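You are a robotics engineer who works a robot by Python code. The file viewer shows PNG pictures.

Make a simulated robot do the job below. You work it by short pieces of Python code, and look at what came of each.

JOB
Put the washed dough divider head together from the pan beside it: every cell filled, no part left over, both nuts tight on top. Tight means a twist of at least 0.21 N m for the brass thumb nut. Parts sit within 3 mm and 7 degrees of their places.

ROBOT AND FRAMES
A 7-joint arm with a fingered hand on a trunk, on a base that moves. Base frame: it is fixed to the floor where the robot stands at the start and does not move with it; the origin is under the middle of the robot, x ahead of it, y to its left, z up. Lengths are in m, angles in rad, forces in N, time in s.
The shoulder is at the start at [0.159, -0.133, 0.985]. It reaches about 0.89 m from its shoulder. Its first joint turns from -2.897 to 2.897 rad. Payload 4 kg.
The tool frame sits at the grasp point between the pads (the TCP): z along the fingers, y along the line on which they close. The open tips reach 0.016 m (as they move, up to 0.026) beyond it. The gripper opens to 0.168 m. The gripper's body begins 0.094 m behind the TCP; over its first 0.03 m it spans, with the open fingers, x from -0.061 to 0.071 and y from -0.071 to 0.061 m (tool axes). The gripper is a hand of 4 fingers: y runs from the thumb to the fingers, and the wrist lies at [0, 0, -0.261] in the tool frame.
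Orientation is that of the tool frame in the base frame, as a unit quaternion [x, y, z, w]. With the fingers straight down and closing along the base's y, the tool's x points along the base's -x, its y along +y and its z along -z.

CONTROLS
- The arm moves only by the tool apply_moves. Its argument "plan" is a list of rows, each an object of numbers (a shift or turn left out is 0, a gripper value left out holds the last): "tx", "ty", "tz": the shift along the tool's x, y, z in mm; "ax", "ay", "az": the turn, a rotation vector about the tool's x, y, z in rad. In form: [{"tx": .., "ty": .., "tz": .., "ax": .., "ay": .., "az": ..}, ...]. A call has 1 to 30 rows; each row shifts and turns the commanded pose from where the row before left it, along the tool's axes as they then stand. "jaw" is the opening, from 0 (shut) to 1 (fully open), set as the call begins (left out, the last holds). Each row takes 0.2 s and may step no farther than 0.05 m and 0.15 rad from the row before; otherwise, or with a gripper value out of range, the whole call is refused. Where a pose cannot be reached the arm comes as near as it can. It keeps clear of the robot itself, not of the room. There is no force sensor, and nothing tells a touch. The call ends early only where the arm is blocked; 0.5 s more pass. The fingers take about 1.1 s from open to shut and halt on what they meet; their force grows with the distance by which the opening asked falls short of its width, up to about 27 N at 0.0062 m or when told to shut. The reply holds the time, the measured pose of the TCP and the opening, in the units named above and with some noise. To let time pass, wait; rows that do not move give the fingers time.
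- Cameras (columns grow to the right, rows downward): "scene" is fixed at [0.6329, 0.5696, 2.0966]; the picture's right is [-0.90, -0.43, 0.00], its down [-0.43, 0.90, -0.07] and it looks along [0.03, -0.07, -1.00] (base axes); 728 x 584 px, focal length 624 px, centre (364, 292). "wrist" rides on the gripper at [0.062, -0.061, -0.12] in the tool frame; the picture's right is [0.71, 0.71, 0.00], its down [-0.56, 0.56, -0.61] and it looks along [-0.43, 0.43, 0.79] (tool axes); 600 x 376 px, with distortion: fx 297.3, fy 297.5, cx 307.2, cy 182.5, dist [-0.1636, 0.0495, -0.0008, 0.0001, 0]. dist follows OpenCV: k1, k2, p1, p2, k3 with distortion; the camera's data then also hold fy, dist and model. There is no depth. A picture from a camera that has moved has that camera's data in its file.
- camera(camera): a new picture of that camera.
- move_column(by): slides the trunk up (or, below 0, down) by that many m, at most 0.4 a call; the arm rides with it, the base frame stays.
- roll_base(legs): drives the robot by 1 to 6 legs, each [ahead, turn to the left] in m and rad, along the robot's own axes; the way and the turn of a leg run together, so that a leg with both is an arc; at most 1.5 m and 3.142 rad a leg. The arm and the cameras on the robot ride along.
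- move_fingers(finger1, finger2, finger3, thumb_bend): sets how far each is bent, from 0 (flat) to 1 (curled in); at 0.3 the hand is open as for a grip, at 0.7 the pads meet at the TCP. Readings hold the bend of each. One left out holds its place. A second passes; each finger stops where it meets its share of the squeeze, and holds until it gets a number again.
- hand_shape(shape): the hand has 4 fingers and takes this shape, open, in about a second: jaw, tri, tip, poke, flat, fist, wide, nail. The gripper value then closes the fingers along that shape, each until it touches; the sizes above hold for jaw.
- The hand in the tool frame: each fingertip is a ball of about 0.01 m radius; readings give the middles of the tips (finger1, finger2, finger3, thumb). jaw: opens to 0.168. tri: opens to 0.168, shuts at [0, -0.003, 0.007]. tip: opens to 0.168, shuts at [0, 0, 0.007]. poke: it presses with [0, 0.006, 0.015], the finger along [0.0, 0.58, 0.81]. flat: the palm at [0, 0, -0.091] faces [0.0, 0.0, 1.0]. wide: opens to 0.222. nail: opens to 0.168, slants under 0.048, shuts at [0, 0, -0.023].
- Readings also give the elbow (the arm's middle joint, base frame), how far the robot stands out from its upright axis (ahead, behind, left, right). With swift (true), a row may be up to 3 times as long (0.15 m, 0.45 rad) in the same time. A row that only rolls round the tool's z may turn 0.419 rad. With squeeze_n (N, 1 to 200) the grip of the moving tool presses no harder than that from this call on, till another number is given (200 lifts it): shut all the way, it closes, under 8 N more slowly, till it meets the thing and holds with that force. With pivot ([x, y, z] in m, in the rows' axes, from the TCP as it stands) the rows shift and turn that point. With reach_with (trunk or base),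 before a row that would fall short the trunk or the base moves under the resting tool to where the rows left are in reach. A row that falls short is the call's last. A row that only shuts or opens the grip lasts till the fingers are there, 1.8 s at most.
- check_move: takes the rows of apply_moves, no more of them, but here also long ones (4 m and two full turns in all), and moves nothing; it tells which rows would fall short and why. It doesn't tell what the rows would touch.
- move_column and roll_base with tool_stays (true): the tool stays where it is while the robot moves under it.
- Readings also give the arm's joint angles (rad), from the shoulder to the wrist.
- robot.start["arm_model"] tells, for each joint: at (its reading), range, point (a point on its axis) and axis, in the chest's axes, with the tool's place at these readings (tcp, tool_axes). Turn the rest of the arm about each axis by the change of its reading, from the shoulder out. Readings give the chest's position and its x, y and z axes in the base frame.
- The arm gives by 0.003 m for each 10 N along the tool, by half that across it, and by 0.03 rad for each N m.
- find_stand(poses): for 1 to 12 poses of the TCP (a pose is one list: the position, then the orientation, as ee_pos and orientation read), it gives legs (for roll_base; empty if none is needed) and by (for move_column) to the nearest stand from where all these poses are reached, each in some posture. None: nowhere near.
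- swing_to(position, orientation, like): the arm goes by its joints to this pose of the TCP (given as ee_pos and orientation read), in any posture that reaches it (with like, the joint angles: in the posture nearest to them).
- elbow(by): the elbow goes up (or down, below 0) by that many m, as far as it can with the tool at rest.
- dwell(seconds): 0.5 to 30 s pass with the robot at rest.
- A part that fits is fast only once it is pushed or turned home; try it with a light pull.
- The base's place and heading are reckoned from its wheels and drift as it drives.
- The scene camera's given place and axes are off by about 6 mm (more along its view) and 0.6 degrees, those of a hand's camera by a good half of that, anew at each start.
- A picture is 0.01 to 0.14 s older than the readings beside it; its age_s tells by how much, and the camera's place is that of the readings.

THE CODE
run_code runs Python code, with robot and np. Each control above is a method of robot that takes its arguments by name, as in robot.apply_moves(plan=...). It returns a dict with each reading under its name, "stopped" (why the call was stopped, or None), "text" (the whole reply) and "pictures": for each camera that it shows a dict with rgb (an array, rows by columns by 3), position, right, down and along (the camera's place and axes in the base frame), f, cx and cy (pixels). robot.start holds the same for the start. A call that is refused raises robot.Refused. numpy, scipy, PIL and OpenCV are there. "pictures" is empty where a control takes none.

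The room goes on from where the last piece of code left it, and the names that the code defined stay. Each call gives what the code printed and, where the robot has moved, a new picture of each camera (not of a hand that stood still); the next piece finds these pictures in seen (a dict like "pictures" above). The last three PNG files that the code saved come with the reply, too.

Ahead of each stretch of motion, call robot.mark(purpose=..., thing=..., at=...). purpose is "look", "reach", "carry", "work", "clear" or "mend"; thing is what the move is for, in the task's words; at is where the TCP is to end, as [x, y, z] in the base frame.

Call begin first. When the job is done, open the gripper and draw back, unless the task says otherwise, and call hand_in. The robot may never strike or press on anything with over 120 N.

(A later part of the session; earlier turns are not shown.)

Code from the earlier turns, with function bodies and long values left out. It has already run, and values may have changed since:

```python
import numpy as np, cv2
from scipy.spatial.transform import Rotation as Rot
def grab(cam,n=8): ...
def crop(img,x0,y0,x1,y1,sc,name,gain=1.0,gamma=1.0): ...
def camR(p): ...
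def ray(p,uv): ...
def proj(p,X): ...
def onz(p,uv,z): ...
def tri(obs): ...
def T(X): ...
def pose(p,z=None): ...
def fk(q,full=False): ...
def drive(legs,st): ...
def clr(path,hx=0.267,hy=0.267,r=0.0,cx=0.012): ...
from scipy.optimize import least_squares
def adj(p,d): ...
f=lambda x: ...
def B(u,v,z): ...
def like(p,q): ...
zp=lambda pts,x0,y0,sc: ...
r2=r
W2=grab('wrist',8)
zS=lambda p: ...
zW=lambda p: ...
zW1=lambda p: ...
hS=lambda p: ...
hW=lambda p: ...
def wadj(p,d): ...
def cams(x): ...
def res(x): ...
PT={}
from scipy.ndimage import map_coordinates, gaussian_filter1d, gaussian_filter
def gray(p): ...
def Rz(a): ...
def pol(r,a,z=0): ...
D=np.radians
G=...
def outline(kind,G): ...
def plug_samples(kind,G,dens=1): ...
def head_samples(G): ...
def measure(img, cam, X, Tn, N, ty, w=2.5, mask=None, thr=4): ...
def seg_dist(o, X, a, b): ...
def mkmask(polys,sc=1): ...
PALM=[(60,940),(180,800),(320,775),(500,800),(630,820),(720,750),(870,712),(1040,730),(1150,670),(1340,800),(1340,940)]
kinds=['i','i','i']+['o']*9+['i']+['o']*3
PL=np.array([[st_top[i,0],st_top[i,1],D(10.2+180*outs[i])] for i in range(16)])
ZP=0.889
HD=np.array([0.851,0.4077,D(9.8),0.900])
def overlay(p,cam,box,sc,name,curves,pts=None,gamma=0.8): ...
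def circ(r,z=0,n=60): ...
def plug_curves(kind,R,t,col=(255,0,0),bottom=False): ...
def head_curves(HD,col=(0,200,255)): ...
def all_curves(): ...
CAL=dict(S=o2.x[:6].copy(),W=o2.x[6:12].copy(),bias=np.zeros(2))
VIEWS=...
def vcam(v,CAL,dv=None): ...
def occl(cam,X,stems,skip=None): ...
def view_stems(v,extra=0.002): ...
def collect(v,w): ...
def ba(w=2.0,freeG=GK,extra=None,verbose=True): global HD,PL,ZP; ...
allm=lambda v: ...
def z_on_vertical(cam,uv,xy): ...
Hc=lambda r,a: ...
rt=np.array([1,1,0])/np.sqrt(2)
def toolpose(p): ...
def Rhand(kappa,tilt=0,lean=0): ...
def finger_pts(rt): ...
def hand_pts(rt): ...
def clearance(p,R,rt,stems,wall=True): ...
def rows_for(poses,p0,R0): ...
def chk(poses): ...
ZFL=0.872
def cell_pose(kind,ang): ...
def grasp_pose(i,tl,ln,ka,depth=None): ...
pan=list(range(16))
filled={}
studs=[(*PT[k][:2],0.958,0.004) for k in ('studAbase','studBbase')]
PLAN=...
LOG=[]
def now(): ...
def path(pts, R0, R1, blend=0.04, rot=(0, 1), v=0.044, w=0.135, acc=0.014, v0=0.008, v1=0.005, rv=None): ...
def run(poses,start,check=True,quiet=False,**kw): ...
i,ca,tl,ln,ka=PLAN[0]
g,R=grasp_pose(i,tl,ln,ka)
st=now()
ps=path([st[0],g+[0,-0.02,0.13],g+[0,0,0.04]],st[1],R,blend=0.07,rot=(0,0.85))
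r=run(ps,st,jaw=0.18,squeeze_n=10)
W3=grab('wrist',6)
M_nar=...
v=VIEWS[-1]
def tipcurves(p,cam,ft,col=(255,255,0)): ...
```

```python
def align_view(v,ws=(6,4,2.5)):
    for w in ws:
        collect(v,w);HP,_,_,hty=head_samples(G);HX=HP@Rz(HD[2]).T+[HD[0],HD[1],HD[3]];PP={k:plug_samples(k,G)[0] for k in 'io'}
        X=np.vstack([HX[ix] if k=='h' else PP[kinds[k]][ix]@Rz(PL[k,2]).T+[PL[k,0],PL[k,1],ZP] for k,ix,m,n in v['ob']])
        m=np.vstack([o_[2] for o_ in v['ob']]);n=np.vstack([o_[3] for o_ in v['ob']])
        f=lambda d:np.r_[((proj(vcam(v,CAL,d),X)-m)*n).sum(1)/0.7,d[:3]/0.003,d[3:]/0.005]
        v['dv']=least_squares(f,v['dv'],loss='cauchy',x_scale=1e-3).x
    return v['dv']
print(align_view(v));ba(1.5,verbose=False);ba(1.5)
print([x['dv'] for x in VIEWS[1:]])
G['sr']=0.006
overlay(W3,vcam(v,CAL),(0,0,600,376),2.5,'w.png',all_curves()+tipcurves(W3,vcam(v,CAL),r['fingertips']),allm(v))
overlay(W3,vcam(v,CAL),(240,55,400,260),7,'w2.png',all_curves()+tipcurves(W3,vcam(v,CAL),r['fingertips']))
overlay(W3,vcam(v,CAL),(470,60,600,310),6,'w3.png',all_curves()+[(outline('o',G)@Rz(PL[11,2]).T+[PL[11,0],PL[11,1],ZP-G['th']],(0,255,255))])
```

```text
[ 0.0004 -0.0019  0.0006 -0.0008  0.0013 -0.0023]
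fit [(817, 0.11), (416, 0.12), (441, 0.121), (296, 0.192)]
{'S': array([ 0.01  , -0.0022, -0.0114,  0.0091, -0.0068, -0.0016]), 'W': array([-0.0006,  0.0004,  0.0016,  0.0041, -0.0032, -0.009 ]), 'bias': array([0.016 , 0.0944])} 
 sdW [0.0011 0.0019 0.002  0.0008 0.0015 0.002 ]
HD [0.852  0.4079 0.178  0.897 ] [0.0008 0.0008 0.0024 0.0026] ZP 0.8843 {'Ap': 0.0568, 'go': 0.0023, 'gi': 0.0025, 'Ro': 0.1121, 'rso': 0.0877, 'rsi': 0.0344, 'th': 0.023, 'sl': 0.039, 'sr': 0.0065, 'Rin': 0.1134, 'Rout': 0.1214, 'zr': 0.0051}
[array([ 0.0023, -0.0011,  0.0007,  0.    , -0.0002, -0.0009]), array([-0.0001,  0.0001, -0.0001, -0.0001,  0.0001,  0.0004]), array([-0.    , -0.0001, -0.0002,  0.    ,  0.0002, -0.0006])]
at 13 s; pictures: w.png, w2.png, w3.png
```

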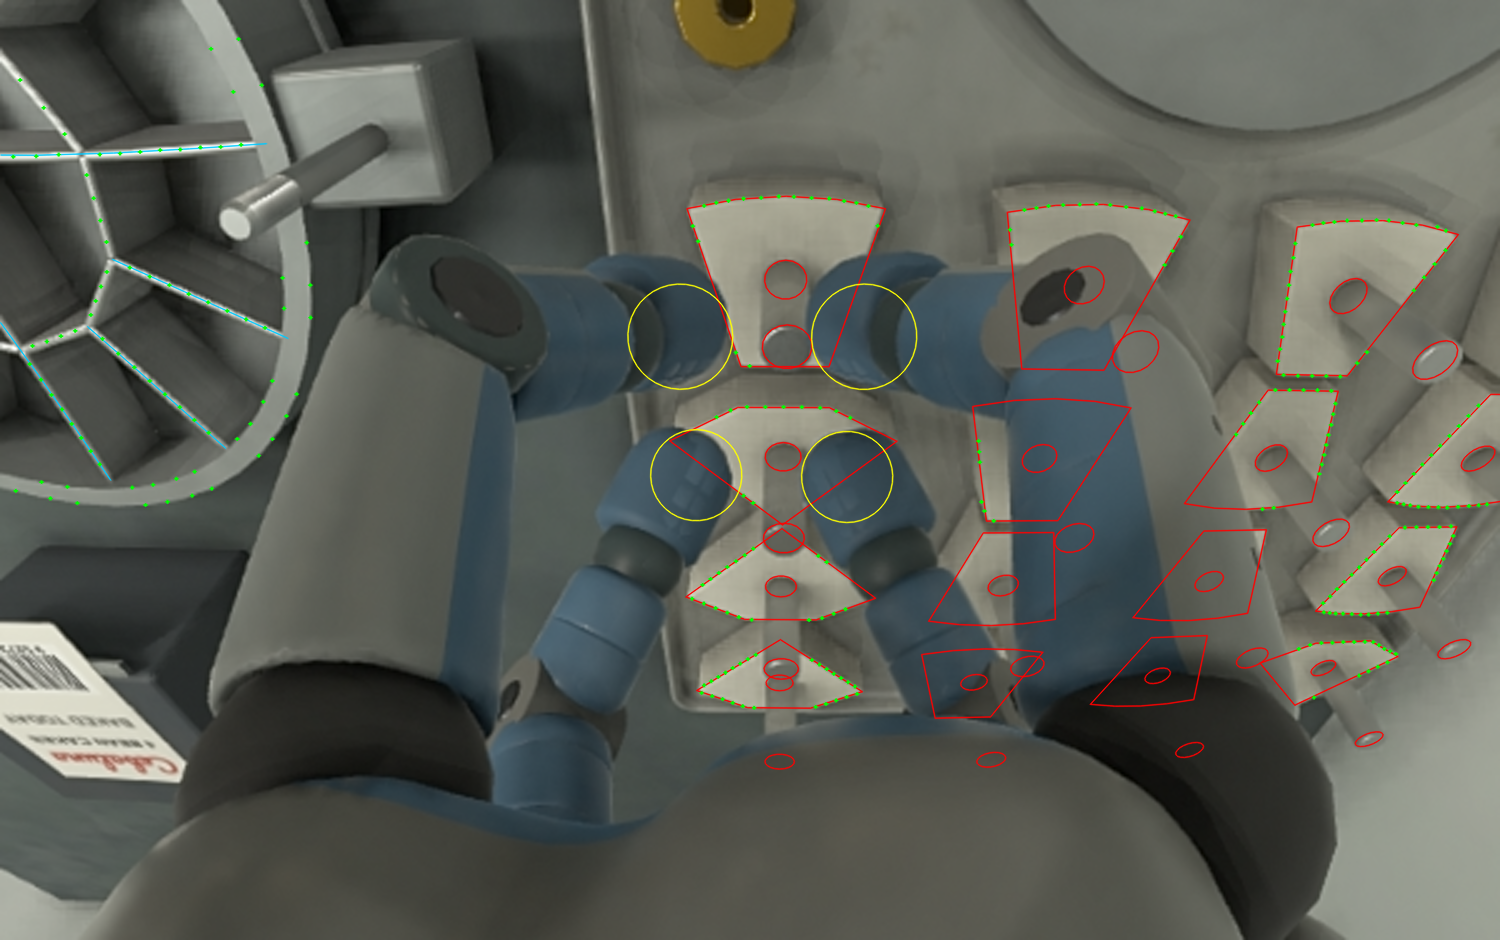

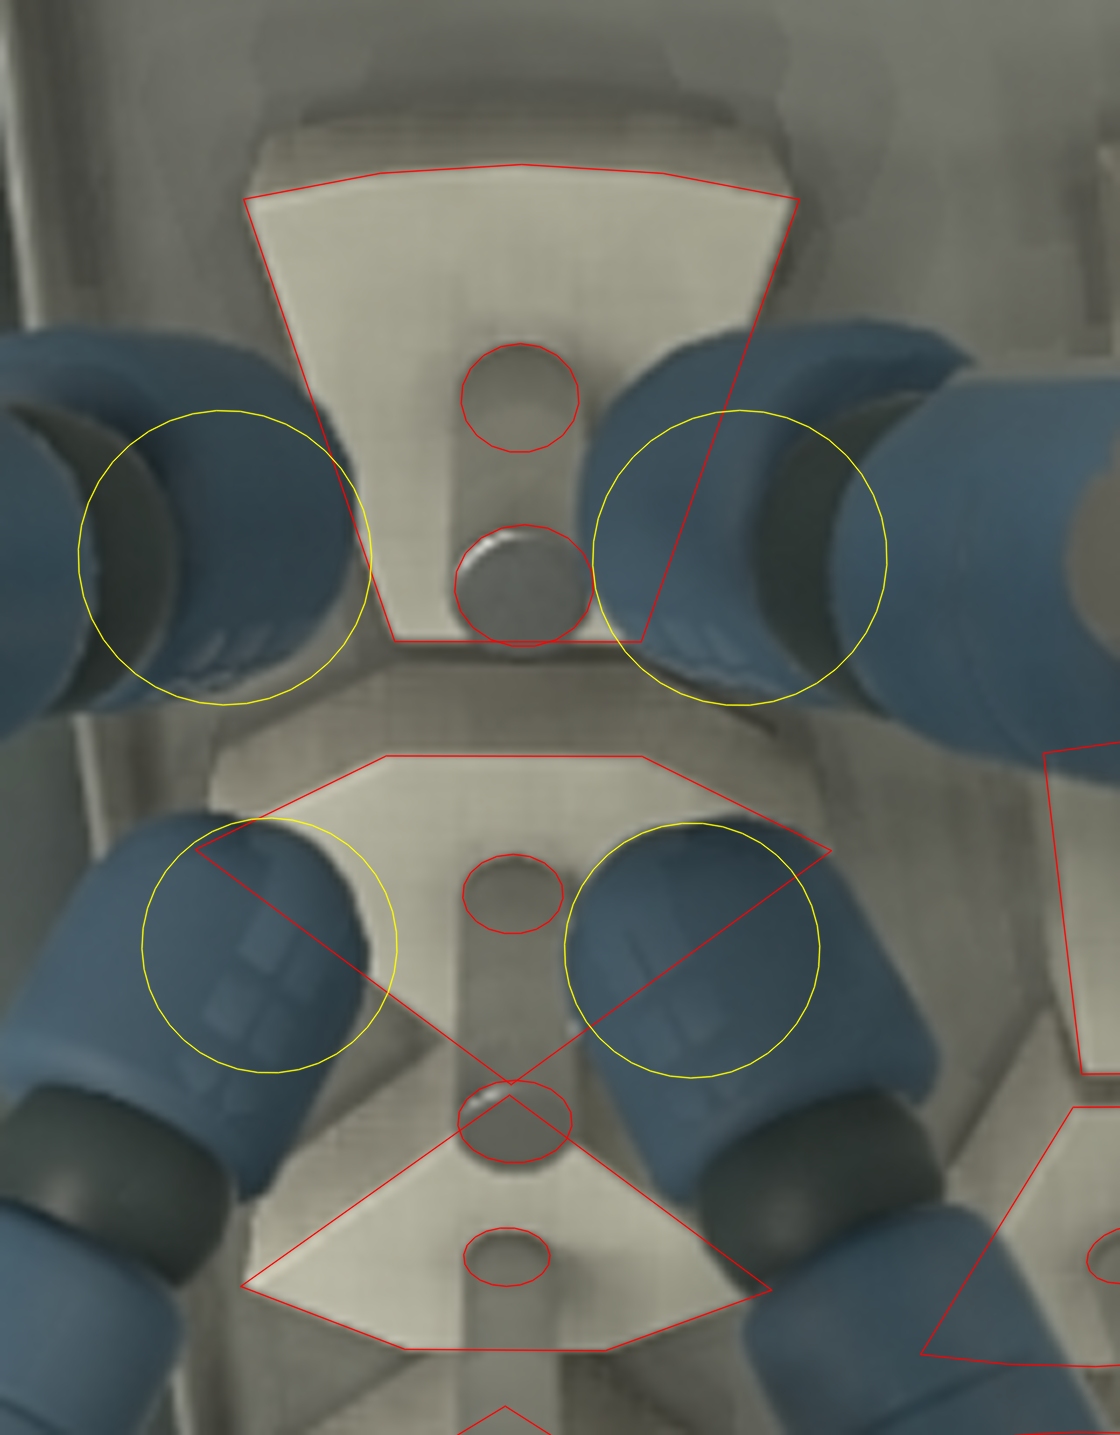

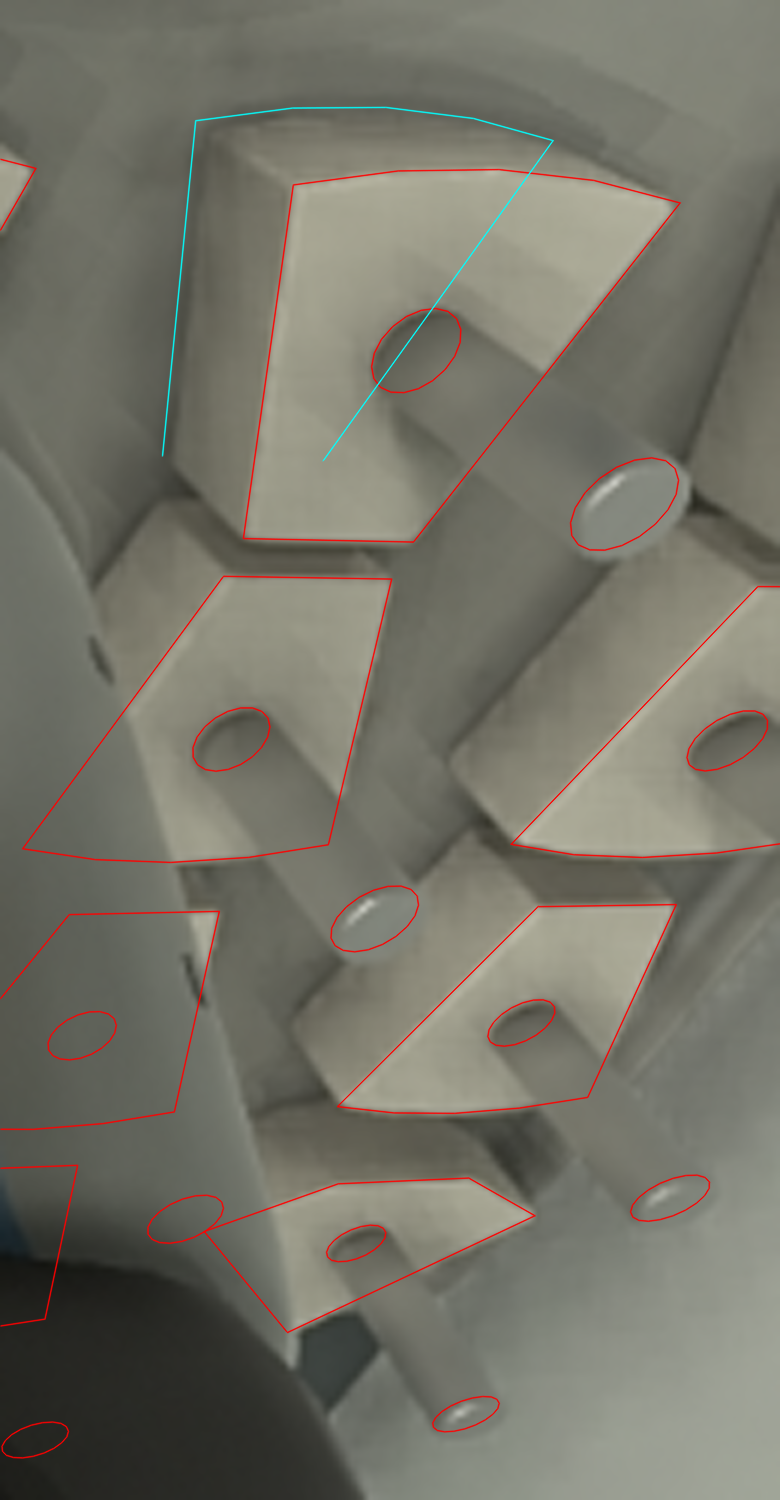

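```python
G['sl']=0.040;G['th']=0.022
cam=vcam(VIEWS[-1],CAL,np.zeros(6));pt,Rt=toolpose(W3)
u0=proj(cam,pt+Rt@[0,0,0.007])[0];u1=proj(cam,pt+Rt@(np.array([0,0,0.007])+0.001*rt))[0]
dl=(306.7-u0[0])/(u1[0]-u0[0])*0.001;print(u0,dl)
GC=np.array([0,0,0.007])+dl*rt   # centre of the finger ring in the tool frame
def grasp_pose(i,tl,ln,ka,depth=None):
    R=Rhand(ka,tl,ln);depth=depth or 0.010+0.007*np.tan(D(tl))
    return np.r_[PL[i,:2],ZP+G['sl']-depth]-R@GC,R
g,R=grasp_pose(i,tl,ln,ka);st=now();print(st[0],g)
ps=path([st[0],g+[0,0,0.028],g],st[1],R,blend=0.008,v=0.016,acc=0.008)
r=run(ps,st)
W4=grab('wrist',4);crop(W4['rgb'],200,20,420,260,5,'w.png',gamma=0.8)
```

```text
[308.1323 164.1968] -0.0007329603341737517
[0.8518 0.6551 0.962 ] [0.8538 0.66   0.9213]
rows 4 t 13.7 stopped None err mm [ 1.23  5.03 -0.79] deg [-0.18  0.08  0.1 ] w 0.0286 q [-0.325, -0.361, 0.466, 1.738, 0.002, 0.937, -0.103] chest z 1.105 {"joints allow a turn about the tool's z of": [3.316, -2.967]}
at 14 s; pictures: scene, wrist, w.png
```

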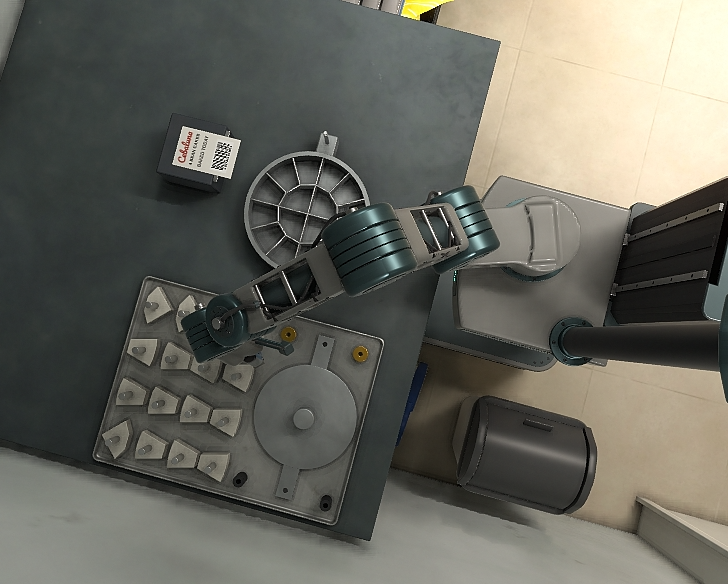

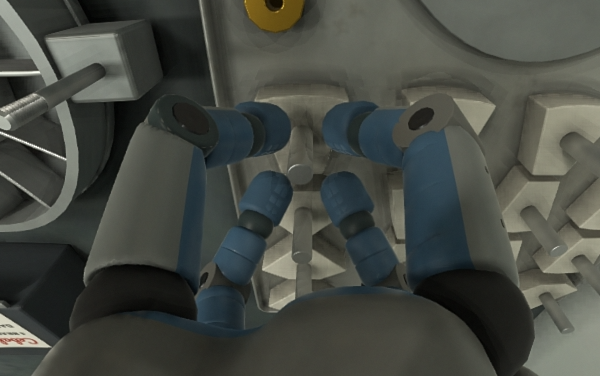

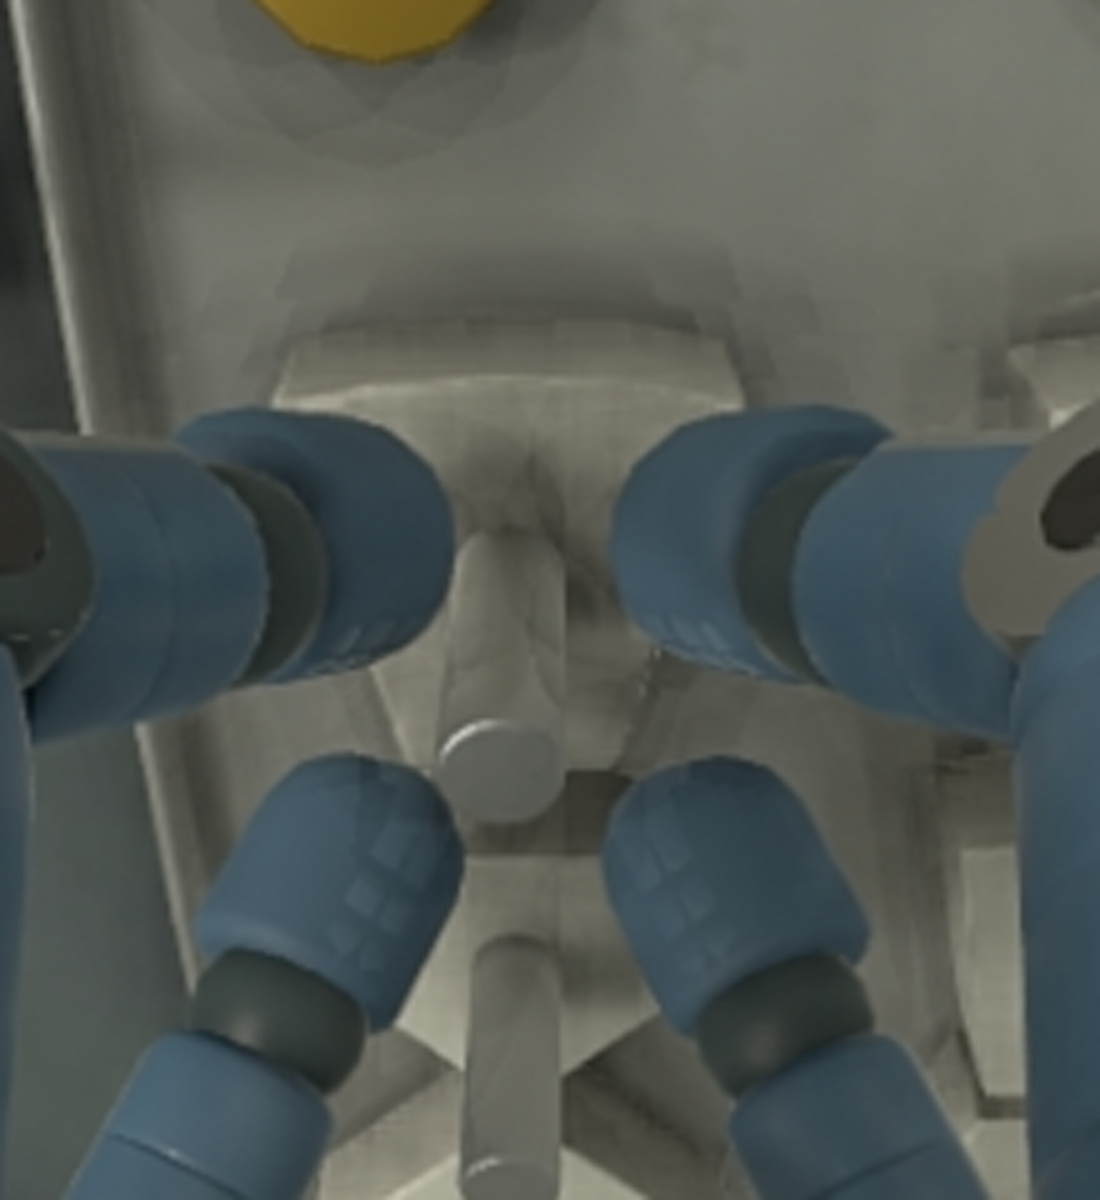

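```python
print(r['text'])
CH=np.array([0.3858,0.272,1.105]);CR=Rz(0.173)
for rr,p_ in ((r2,W2),(LOG[0],W3),(LOG[1],W4)):
    p,R=fk(rr['joint angles']);print('fk',CH+CR@p,'ee',rr['ee_pos'],'cam',toolpose(p_)[0],'chest',rr['chest position'],rr['chest axes'][0])
v4=dict(p=W4,k='W',mask=M_nar,pan=list(range(16)),cells={},dv=np.zeros(6),sig=[.001]*3+[.001]*3,head=True)
print(align_view(v4,(5,3,2,1.5)))
def vtool(v):
    # tool pose from the view's fitted camera
    cam=adj(v['p'],v['dv']);p,R=toolpose(v['p']);Q=Rot.from_rotvec(v['dv'][3:]).as_matrix();c=vcam(v,CAL,np.zeros(6))['position']
    return c+v['dv'][:3]+Q@(p-c),Q@R
for x in VIEWS[2:]+[v4]: print(vtool(x)[0])
print('g',g)
overlay(W4,vcam(v4,CAL),(0,0,600,376),2.5,'w.png',all_curves(),allm(v4))
```

```text
time: 13.7
ee_pos: [0.8544, 0.6656, 0.9214]
orientation: [0.3, 0.954, -0.001, 0.0]
gripper_width: 0.0286
shape: jaw
bend: [0.63, 0.63, 0.63, 0.63]
fingertips: [[0.0249, 0.0, 0.0065], [-0.0005, 0.0243, 0.0074], [-0.0238, 0.0008, 0.0074], [-0.0001, -0.0245, 0.0066]]
joint angles: [-0.325, -0.361, 0.466, 1.738, 0.002, 0.937, -0.103]
elbow: [0.6885, 0.4742, 1.3233]
joints allow a turn about the tool's z of: [3.316, -2.967]
trunk travel left (down, up): [-0.588, 0.002]
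robot x, y, heading: [0.3866, 0.2696, 0.171]
stands out: [0.588, 0.262, 0.367, 0.267]
chest position: [0.3858, 0.2722, 1.105]
chest axes: [[0.9851, 0.172, -0.0001], [-0.172, 0.9851, -0.0002], [0.0001, 0.0002, 1.0]]
fk [0.7709 0.3205 1.1445] ee [0.7712, 0.3205, 1.1442] cam [0.7723 0.3195 1.144 ] chest [0.3858, 0.2719, 1.1047] [0.9851, 0.1722, 0.0]
fk [0.851  0.6567 0.9625] ee [0.8505, 0.6572, 0.9623] cam [0.8518 0.6551 0.962 ] chest [0.3858, 0.2722, 1.105] [0.9851, 0.172, -0.0001]
fk [0.8539 0.6659 0.9219] ee [0.8544, 0.6656, 0.9214] cam [0.855  0.665  0.9205] chest [0.3858, 0.2722, 1.105] [0.9851, 0.172, -0.0001]
[-0.0009 -0.0018  0.0007  0.002  -0.0009 -0.0031]
[0.7722 0.3196 1.1439]
[0.8518 0.655  0.9618]
[0.8542 0.6632 0.9213]
g [0.8538 0.66   0.9213]
at 14 s; pictures: w.png
```

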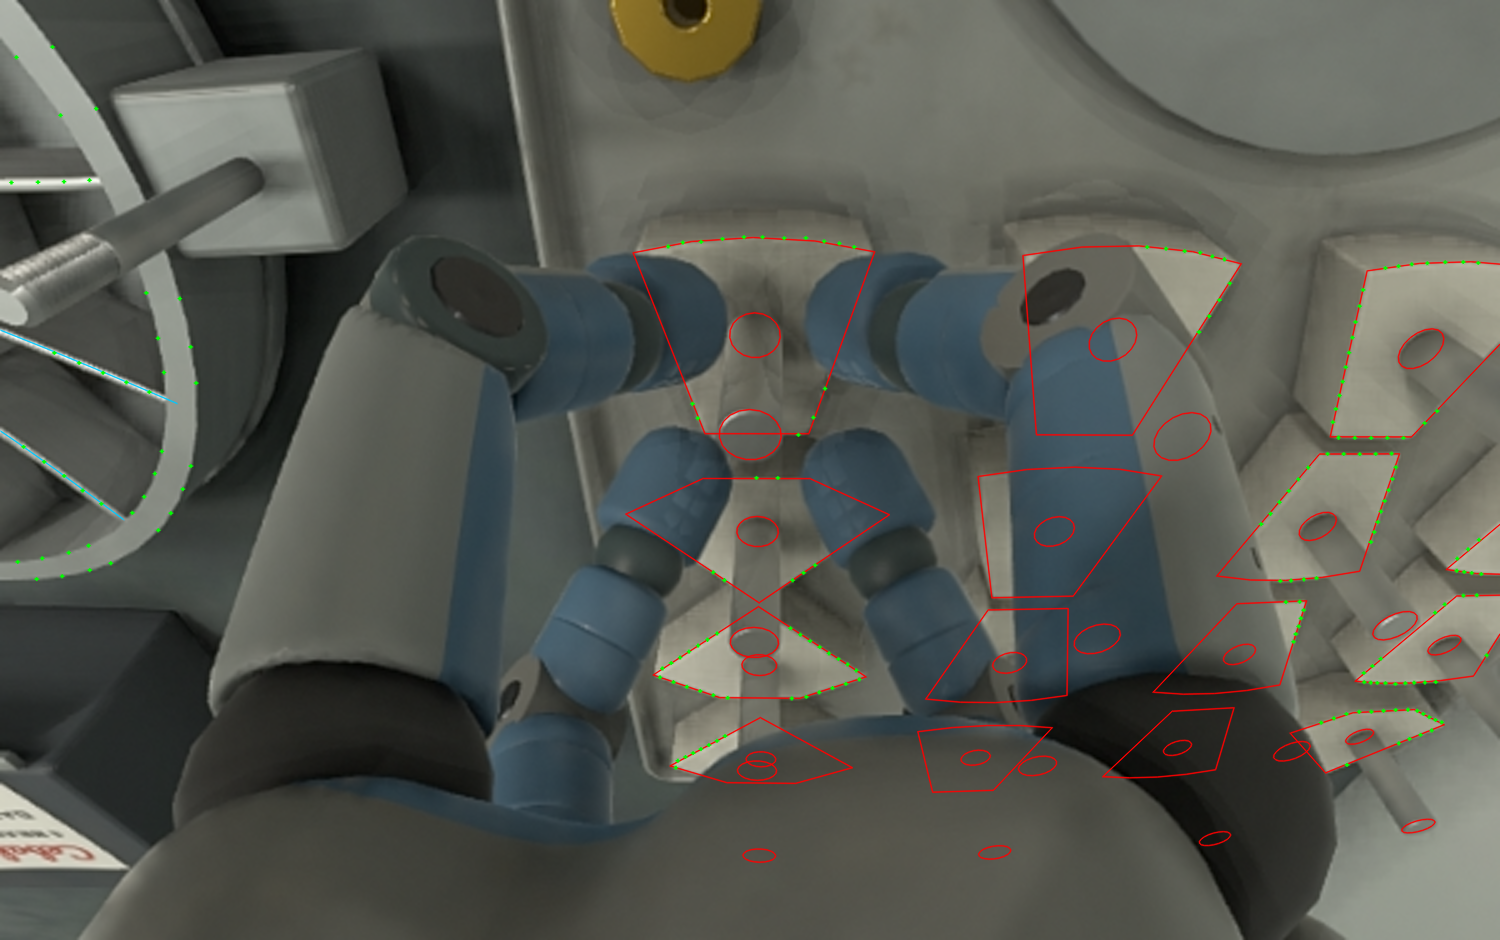

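```python
VIEWS.append(v4)
def wview(mask,pan,cells,n=4,**kw):
    p=grab('wrist',n);p.pop('all')
    return dict(p=p,k='W',mask=mask,pan=list(pan),cells=dict(cells),dv=np.zeros(6),sig=[.001]*3+[.0015]*3,head=True,**kw)
def fkpos(rr): p,R=fk(rr['joint angles']); return CH+CR@p
st=vtool(v4);g,R=grasp_pose(i,tl,ln,ka)
r=run([(g,R)],st)
v5=wview(M_nar,range(16),{});align_view(v5,(5,3,2,1.5))
print('asked',(g-st[0])*1e3,'vision',(vtool(v5)[0]-st[0])*1e3,'fk',(fkpos(LOG[-1])-fkpos(LOG[-2]))*1e3,'ee',(np.array(LOG[-1]['ee_pos'])-LOG[-2]['ee_pos'])*1e3,'cam',(toolpose(v5['p'])[0]-toolpose(W4)[0])*1e3,v5['dv'])
crop(v5['p']['rgb'],200,20,420,260,4,'w.png',gamma=0.8)
```

```text
rows 1 t 14.2 stopped None err mm [ 0.74  0.11 -1.1 ] deg [-0.05  0.04 -0.02] w 0.0286 q [-0.318, -0.363, 0.457, 1.754, 0.002, 0.93, -0.108] chest z 1.105 {"joints allow a turn about the tool's z of": [3.316, -2.967]}
asked [-0.4447 -3.2148  0.0106] vision [ 0.0264 -4.1238 -0.4013] fk [ 0.1282 -4.5747 -0.4209] ee [-2.  -4.5 -1.1] cam [-0.4945 -4.9157 -0.3148] [-0.0004 -0.0011  0.0006  0.0017 -0.0006 -0.0009]
at 14 s; pictures: scene, wrist, w.png
```

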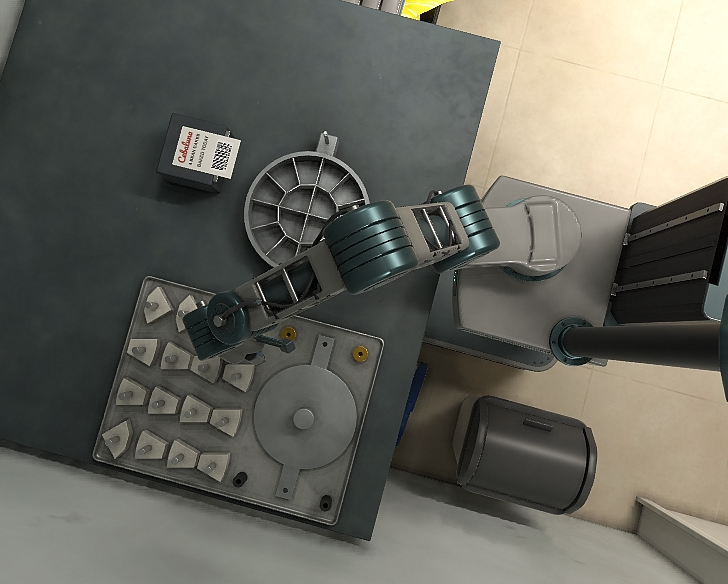

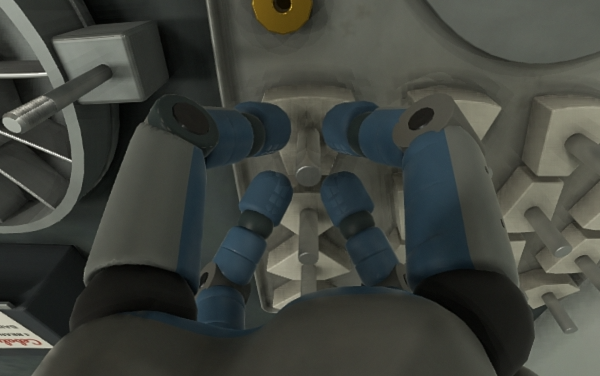

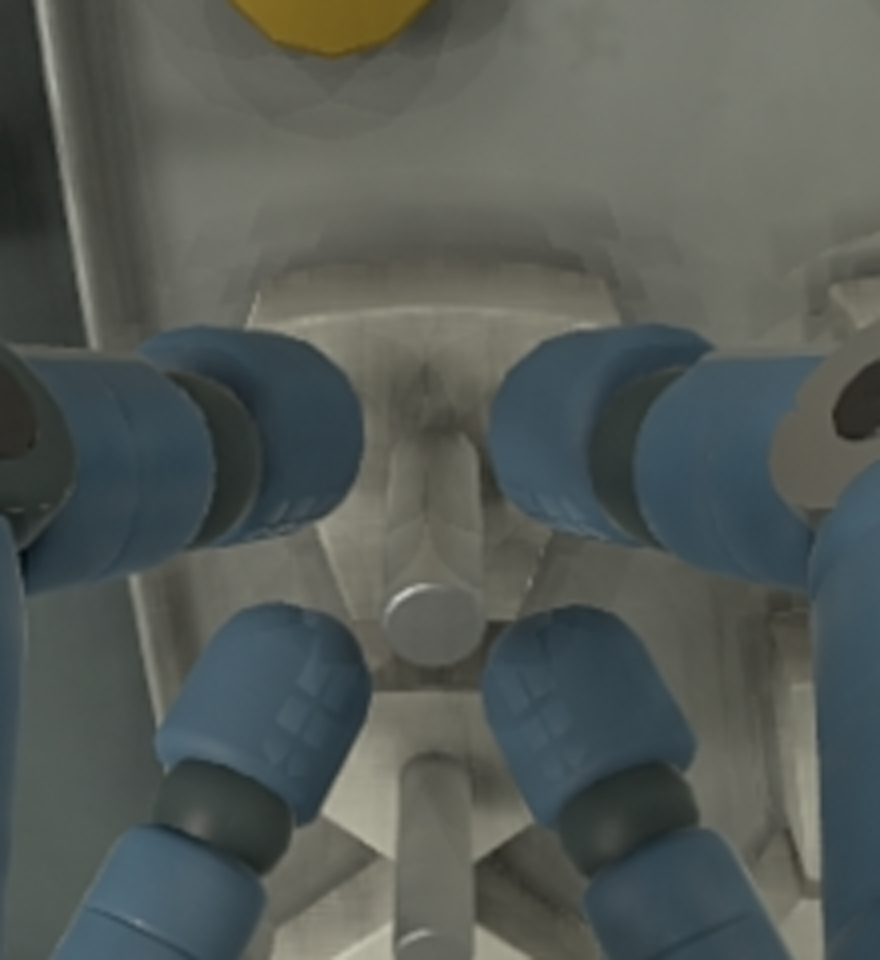

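```python
def grip(jaw,**kw):
    r_=robot.apply_moves(plan=[dict(tx=0.0)],jaw=jaw,**kw);LOG.append(r_)
    print('t',r_['time'],'w',r_['gripper_width'],'tips',r_['fingertips'],'bend',r_['bend'],r_['stopped']);return r_
r=grip(0.0,squeeze_n=10)
print('fk',(fkpos(LOG[-1])-fkpos(LOG[-2]))*1e3)
W6=grab('wrist',4);crop(W6['rgb'],0,0,600,376,2.5,'w.png',gamma=0.8);crop(W6['rgb'],200,20,420,260,5,'w2.png',gamma=0.8)
```

```text
t 15.5 w 0.0065 tips [[0.0148, -0.0001, 0.0077], [0.0007, 0.0147, 0.0069], [-0.0123, 0.0001, 0.0067], [0.0, -0.0124, 0.0073]] bend [0.68, 0.68, 0.69, 0.69] None
fk [-0.2418 -0.2775 -0.7982]
at 16 s; pictures: scene, wrist, w.png, w2.png
```

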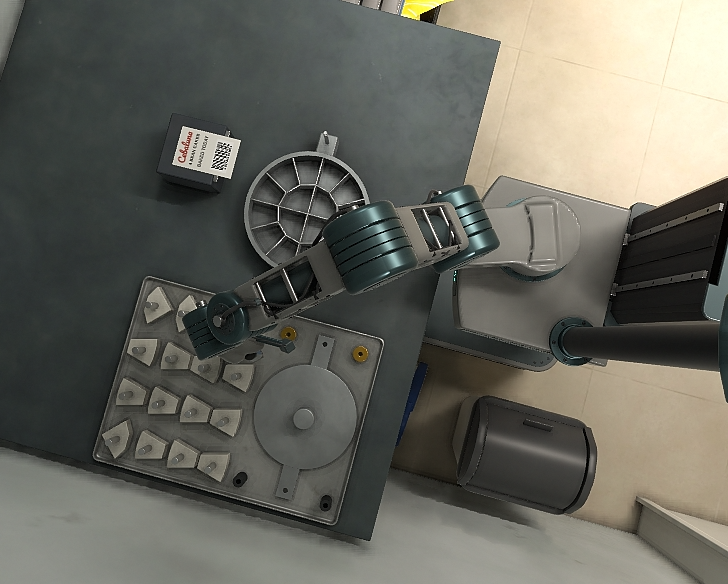

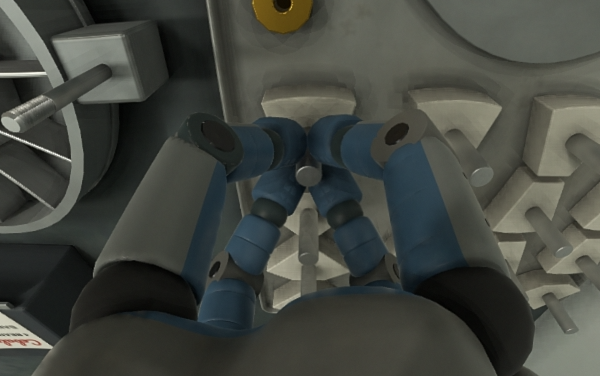

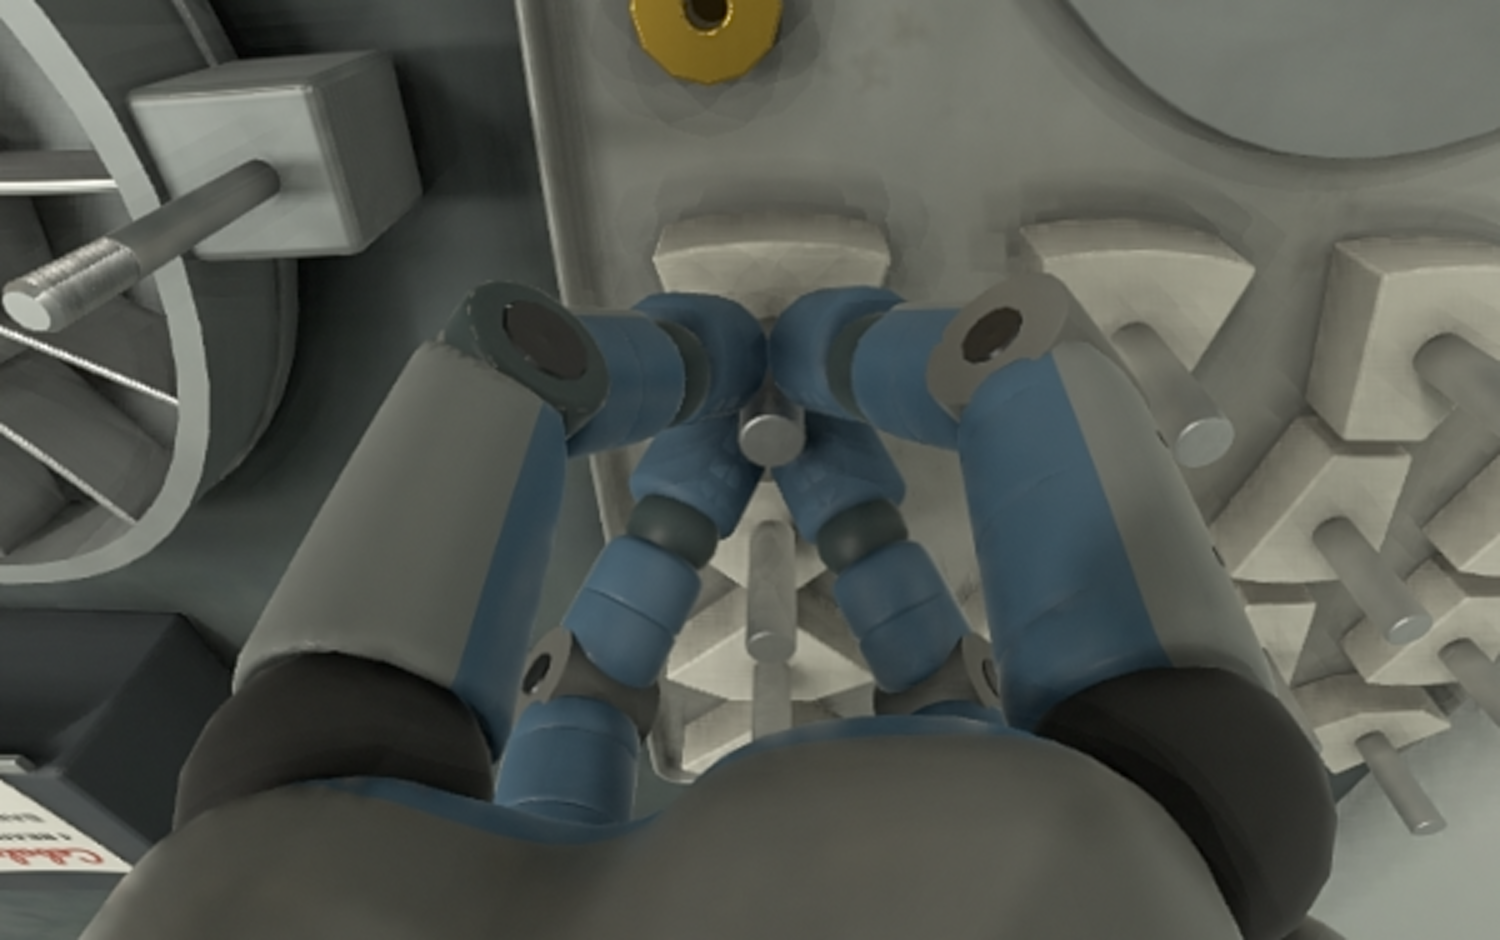

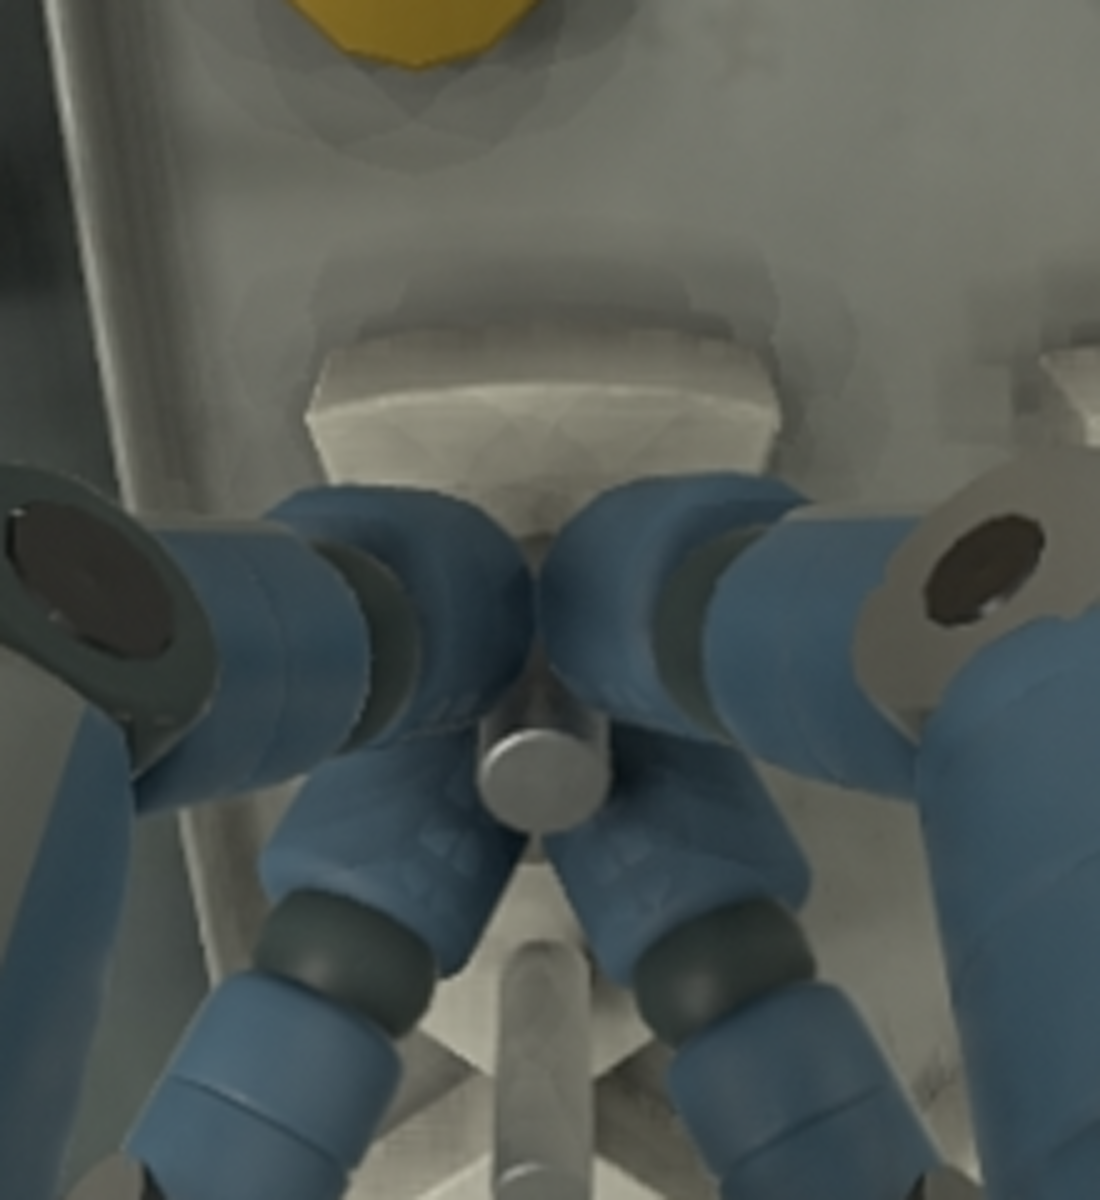

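```python
CLOSED=[PALM,[(175,820),(232,680),(420,340),(470,285),(520,285),(575,308),(640,305),(700,345),(690,430),(570,455),(500,760),(520,660),(570,625),(635,500),(720,530),(660,700),(640,830)],
 [(1345,800),(1270,690),(1080,315),(1040,275),(1000,280),(955,308),(900,305),(830,345),(850,420),(960,450),(1000,660),(965,630),(900,505),(820,530),(875,715),(1040,740)]]
M_cl0=mkmask(CLOSED,2.5)
def bluemask(p,k=5):
    a=gaussian_filter(np.asarray(p['rgb'],np.float32),(0.6,0.6,0));m=((a[...,2]-a[...,0])>0.10*a.mean(2)+2).astype(np.uint8)
    m=cv2.morphologyEx(m,cv2.MORPH_OPEN,np.ones((3,3),np.uint8));return cv2.dilate(m,np.ones((k,k),np.uint8))
G['tv']=0.020
def held_samples(kind,Rp,tp,cam):
    # edges of a plug seen from cam: top outline, front bottom outline, upright silhouettes, stem top
    P,Tn,N=plug_samples(kind,G,2);o_=(cam['position']-tp)@Rp
    front=((o_-P)*(-N)).sum(1)/np.linalg.norm(o_-P,axis=1)
    L=[(P,Tn,N,np.ones(len(P)),np.zeros(len(P)))]
    k=front>0.1;L.append((P[k]-[0,0,G['tv']],Tn[k],N[k],np.full(k.sum(),2),np.ones(k.sum())))
    V=outline(kind,G);E=np.roll(V,-1,0)-V;No=-np.cross([0,0,1],E);fr=((o_-V)*No).sum(1)>0
    for j in range(len(V)):
        if fr[j]!=fr[j-1]:
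            z=np.linspace(0.2,0.8,6)*G['tv'];Pz=V[j]-z[:,None]*[0,0,1];nn=np.cross([0,0,1],o_-V[j]);nn*=np.sign(-nn@V[j])/np.linalg.norm(nn)
            L.append((Pz,np.tile([0,0,1.],(6,1)),np.tile(nn,(6,1)),np.full(6,2),np.full(6,2)))
    a0=np.arctan2(o_[1],o_[0]);aa=a0+D(np.linspace(80,280,15))
    L.append((pol(G['sr'],aa,G['sl']-0.0003),pol(1+0*aa,aa+D(90)),-pol(1+0*aa,aa),np.full(15,2),np.full(15,3)))
    for sg in (1,-1):
        z=np.linspace(0.004,G['sl']-0.002,18);a=a0+sg*D(88);Pz=pol(G['sr'],a+0*z,z)
        L.append((Pz,np.tile([0,0,1.],(18,1)),-pol(1+0*z,a+0*z),np.full(18,2),np.full(18,4)))
    P,Tn,N,ty,grp=[np.concatenate(x) for x in zip(*L)]
    hid=(seg_dist(o_,P,np.zeros(3),np.array([0,0,G['sl']]))<G['sr']+0.0015)&(grp<3)
    return P[~hid],Tn[~hid],N[~hid],ty[~hid],grp[~hid]
def measure2(img,cam,X,Tn,N,ty,w,mask,thr):
    m,n,ok,b=measure(img,cam,X,Tn,N,1,w,mask,thr);m2,n2,ok2,b2=measure(img,cam,X,Tn,N,-1,w,mask,thr)
    k=(ty==2)&ok2&((b2>b)|~ok);m[k]=m2[k];ok=ok|k
    return m,n,ok
def fit_held(v,kind,H0,ws=(3,2,1.3),sp=0.0015,sr_=D(3),piv=0.030,show='h.png',free=False):
    # H0=(R,t): plug in the tool frame; small motions are about the grip point on the stem
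    cam=vcam(v,CAL,np.zeros(6));pt,Rt=toolpose(v['p']);img=v.setdefault('g',gray(v['p']));bm=bluemask(v['p'],4)
    bm[:, :]|=M_cl0; c=H0[1]+H0[0]@[0,0,piv];x=np.zeros(6)
    def H(x): Q=Rot.from_rotvec(x[3:6]).as_matrix(); return Q@H0[0],c+Q@(H0[1]-c)+x[:3]
    def Wd(x): Rh,th_=H(x); return Rt@Rh,pt+Rt@th_
    for w in ws:
        Rp,tp=Wd(x);P,Tn,N,ty,grp=held_samples(kind,Rp,tp,cam);X=P@Rp.T+tp
        m,n,ok=measure2(img,cam,X,Tn@Rp.T,N@Rp.T,ty,w,None,2.0)
        u=proj(cam,X).astype(int);u=np.clip(u,0,[599,375]);near=((X-pt)@Rt)[:,2]<0.004
        ok&=(bm[u[:,1],u[:,0]]==0)|((grp>=3)&near&(M_cl0[u[:,1],u[:,0]]==0)&((grp==3)|(P[:,2]>G['sl']-0.006)))
        sg=np.array([0.25,0.6,0.35,0.35,0.35])[grp.astype(int)][ok];P,m,n,gk=P[ok],m[ok],n[ok],grp[ok]
        def f(x,raw=False):
            Rp,tp=Wd(x);e=((proj(cam,P@Rp.T+tp)-m)*n).sum(1)
            if raw: return e
            e=e/sg;return np.r_[np.sign(e)*np.sqrt(np.log1p(e*e))*0.6,x[:3]/sp,x[3:]/sr_]
        o_=least_squares(f,x,x_scale=[1e-3]*3+[0.02]*3);x=o_.x
    e=f(x,True);sd=np.sqrt(np.diag(np.linalg.inv(o_.jac.T@o_.jac)))
    print('held: n',[int((gk==k).sum()) for k in range(5)],'res',[round(float(np.median(e[gk==k])),2) if (gk==k).any() else None for k in range(5)],'mad %.2f'%np.median(np.abs(e)),'dx mm',(x[:3]*1e3).round(2),'deg',np.degrees(x[3:]).round(2),'sd',(sd[:3]*1e3).round(2),np.degrees(sd[3:]).round(2))
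    if show:
        Rp,tp=Wd(x);V=outline(kind,G);u=proj(cam,np.r_[V,V-[0,0,0.02],[[0,0,0.04]]]@Rp.T+tp);cx_,cy_=(u.min(0)+u.max(0))/2
        x0=int(np.clip(cx_-95,0,410));y0=int(np.clip(cy_-80,0,216))
        overlay(v['p'],cam,(x0,y0,x0+190,y0+160),6,show,plug_curves(kind,Rp,tp)+[((np.r_[V,V[:1]]-[0,0,G['tv']])@Rp.T+tp,(255,160,0))],m)
    return H(x)
def cmask(p): return M_cl0|bluemask(p,7)
v6=dict(p=W6,k='W',mask=cmask(W6),pan=[j for j in range(16) if j!=3],cells={},dv=v5['dv'].copy(),sig=[.001]*3+[.0015]*3,head=True)
print(align_view(v6,(3,2,1.5)))
pt,Rt=vtool(v6);H0=(Rt.T@Rz(PL[i,2]),Rt.T@(np.r_[PL[i,:2],ZP]-pt));print(H0[1])
H1=fit_held(v6,'o',H0)
```

```text
[-0.0001 -0.0014  0.0007  0.0015 -0.0007 -0.0008]
[ 0.0006 -0.0002  0.0362]
held: n [26, 16, 10, 15, 5] res [0.08, -0.65, -0.23, 0.23, 0.74] mad 0.20 dx mm [ 0.77 -0.65 -2.3 ] deg [-0.88  0.46 -0.49] sd [0.35 0.32 0.66] [0.41 0.44 0.3 ]
at 16 s; pictures: h.png
```

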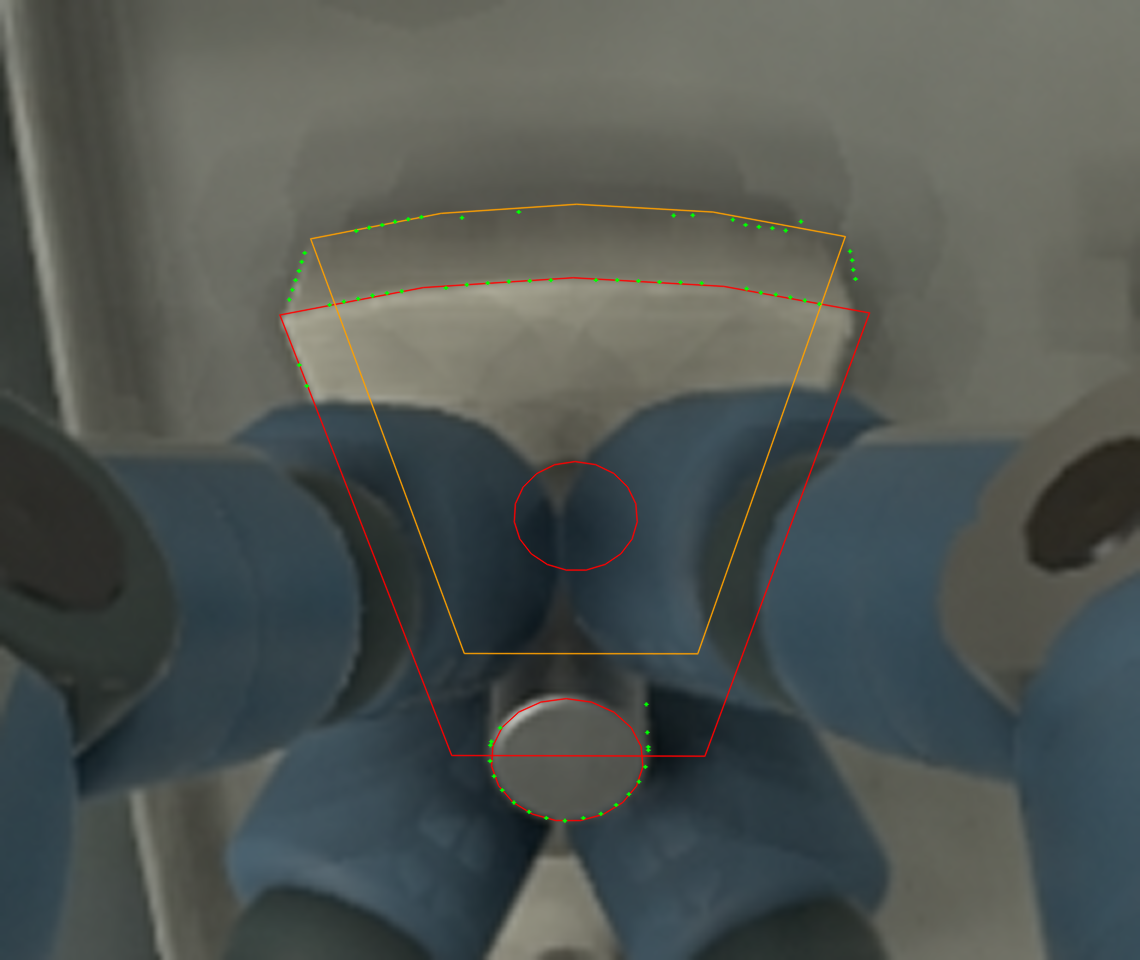

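```python
def measure3(img,cam,X,Tn,N,ty,w,thr):
    u=proj(cam,X);t=proj(cam,X+Tn*1e-3)-u;t/=np.linalg.norm(t,axis=1,keepdims=True)
    n=np.c_[-t[:,1],t[:,0]];n*=np.sign(((proj(cam,X+N*1e-3)-u)*n).sum(1))[:,None]
    ss=np.arange(-w-2,w+2.01,0.125);prof=0
    for dt in (-0.8,0,0.8):
        q=u[:,None]+n[:,None]*ss[None,:,None]+t[:,None]*dt-0.5
        prof=prof+map_coordinates(img,[q[...,1],q[...,0]],order=3,prefilter=False,mode='nearest')/3
    g1=gaussian_filter1d(prof,2,axis=1,order=1)*8;ty=np.broadcast_to(ty,len(X))[:,None]
    sc=np.where(ty==2,np.where(g1>0,g1,-0.7*g1),g1*ty)
    pk=np.zeros_like(sc,bool);pk[:,1:-1]=(sc[:,1:-1]>=sc[:,:-2])&(sc[:,1:-1]>sc[:,2:]);pk&=(np.abs(ss)<=w)&(sc>thr)
    s2=np.where(pk,np.sqrt(np.maximum(sc,0))*np.exp(-0.5*(ss/(0.8*w))**2),0);i=np.clip(s2.argmax(1),1,len(ss)-2);ar=np.arange(len(X));ok=s2[ar,i]>0
    a,b,c=sc[ar,i-1],sc[ar,i],sc[ar,i+1];off=ss[i]+np.where(ok,0.0625*(a-c)/(a-2*b+c-1e-12),0)
    ok&=(u[:,0]>4)&(u[:,0]<img.shape[1]-4)&(u[:,1]>4)&(u[:,1]<img.shape[0]-4)
    return u+n*off[:,None],n,ok
def measure2(img,cam,X,Tn,N,ty,w,mask,thr): return measure3(img,cam,X,Tn,N,ty,w,thr)
G['tv']=0.018
_=fit_held(v6,'o',H0,ws=(1.5,),sp=1e-5,sr_=1e-5,show='h0.png')
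H1=fit_held(v6,'o',H0,ws=(2,1.3,1.0),sp=0.0005,sr_=D(2))
```

```text
held: n [28, 17, 11, 14, 6] res [-0.05, 0.42, -0.91, 1.0, 0.92] mad 0.58 dx mm [0. 0. 0.] deg [ 0.  0. -0.] sd [0.01 0.01 0.01] [0. 0. 0.]
held: n [26, 16, 10, 15, 4] res [0.09, -0.29, -0.21, 0.22, 0.73] mad 0.22 dx mm [-0.17  0.22 -0.52] deg [ 0.23  1.61 -0.47] sd [0.21 0.2  0.37] [0.31 0.34 0.3 ]
at 16 s; pictures: h0.png, h.png
```

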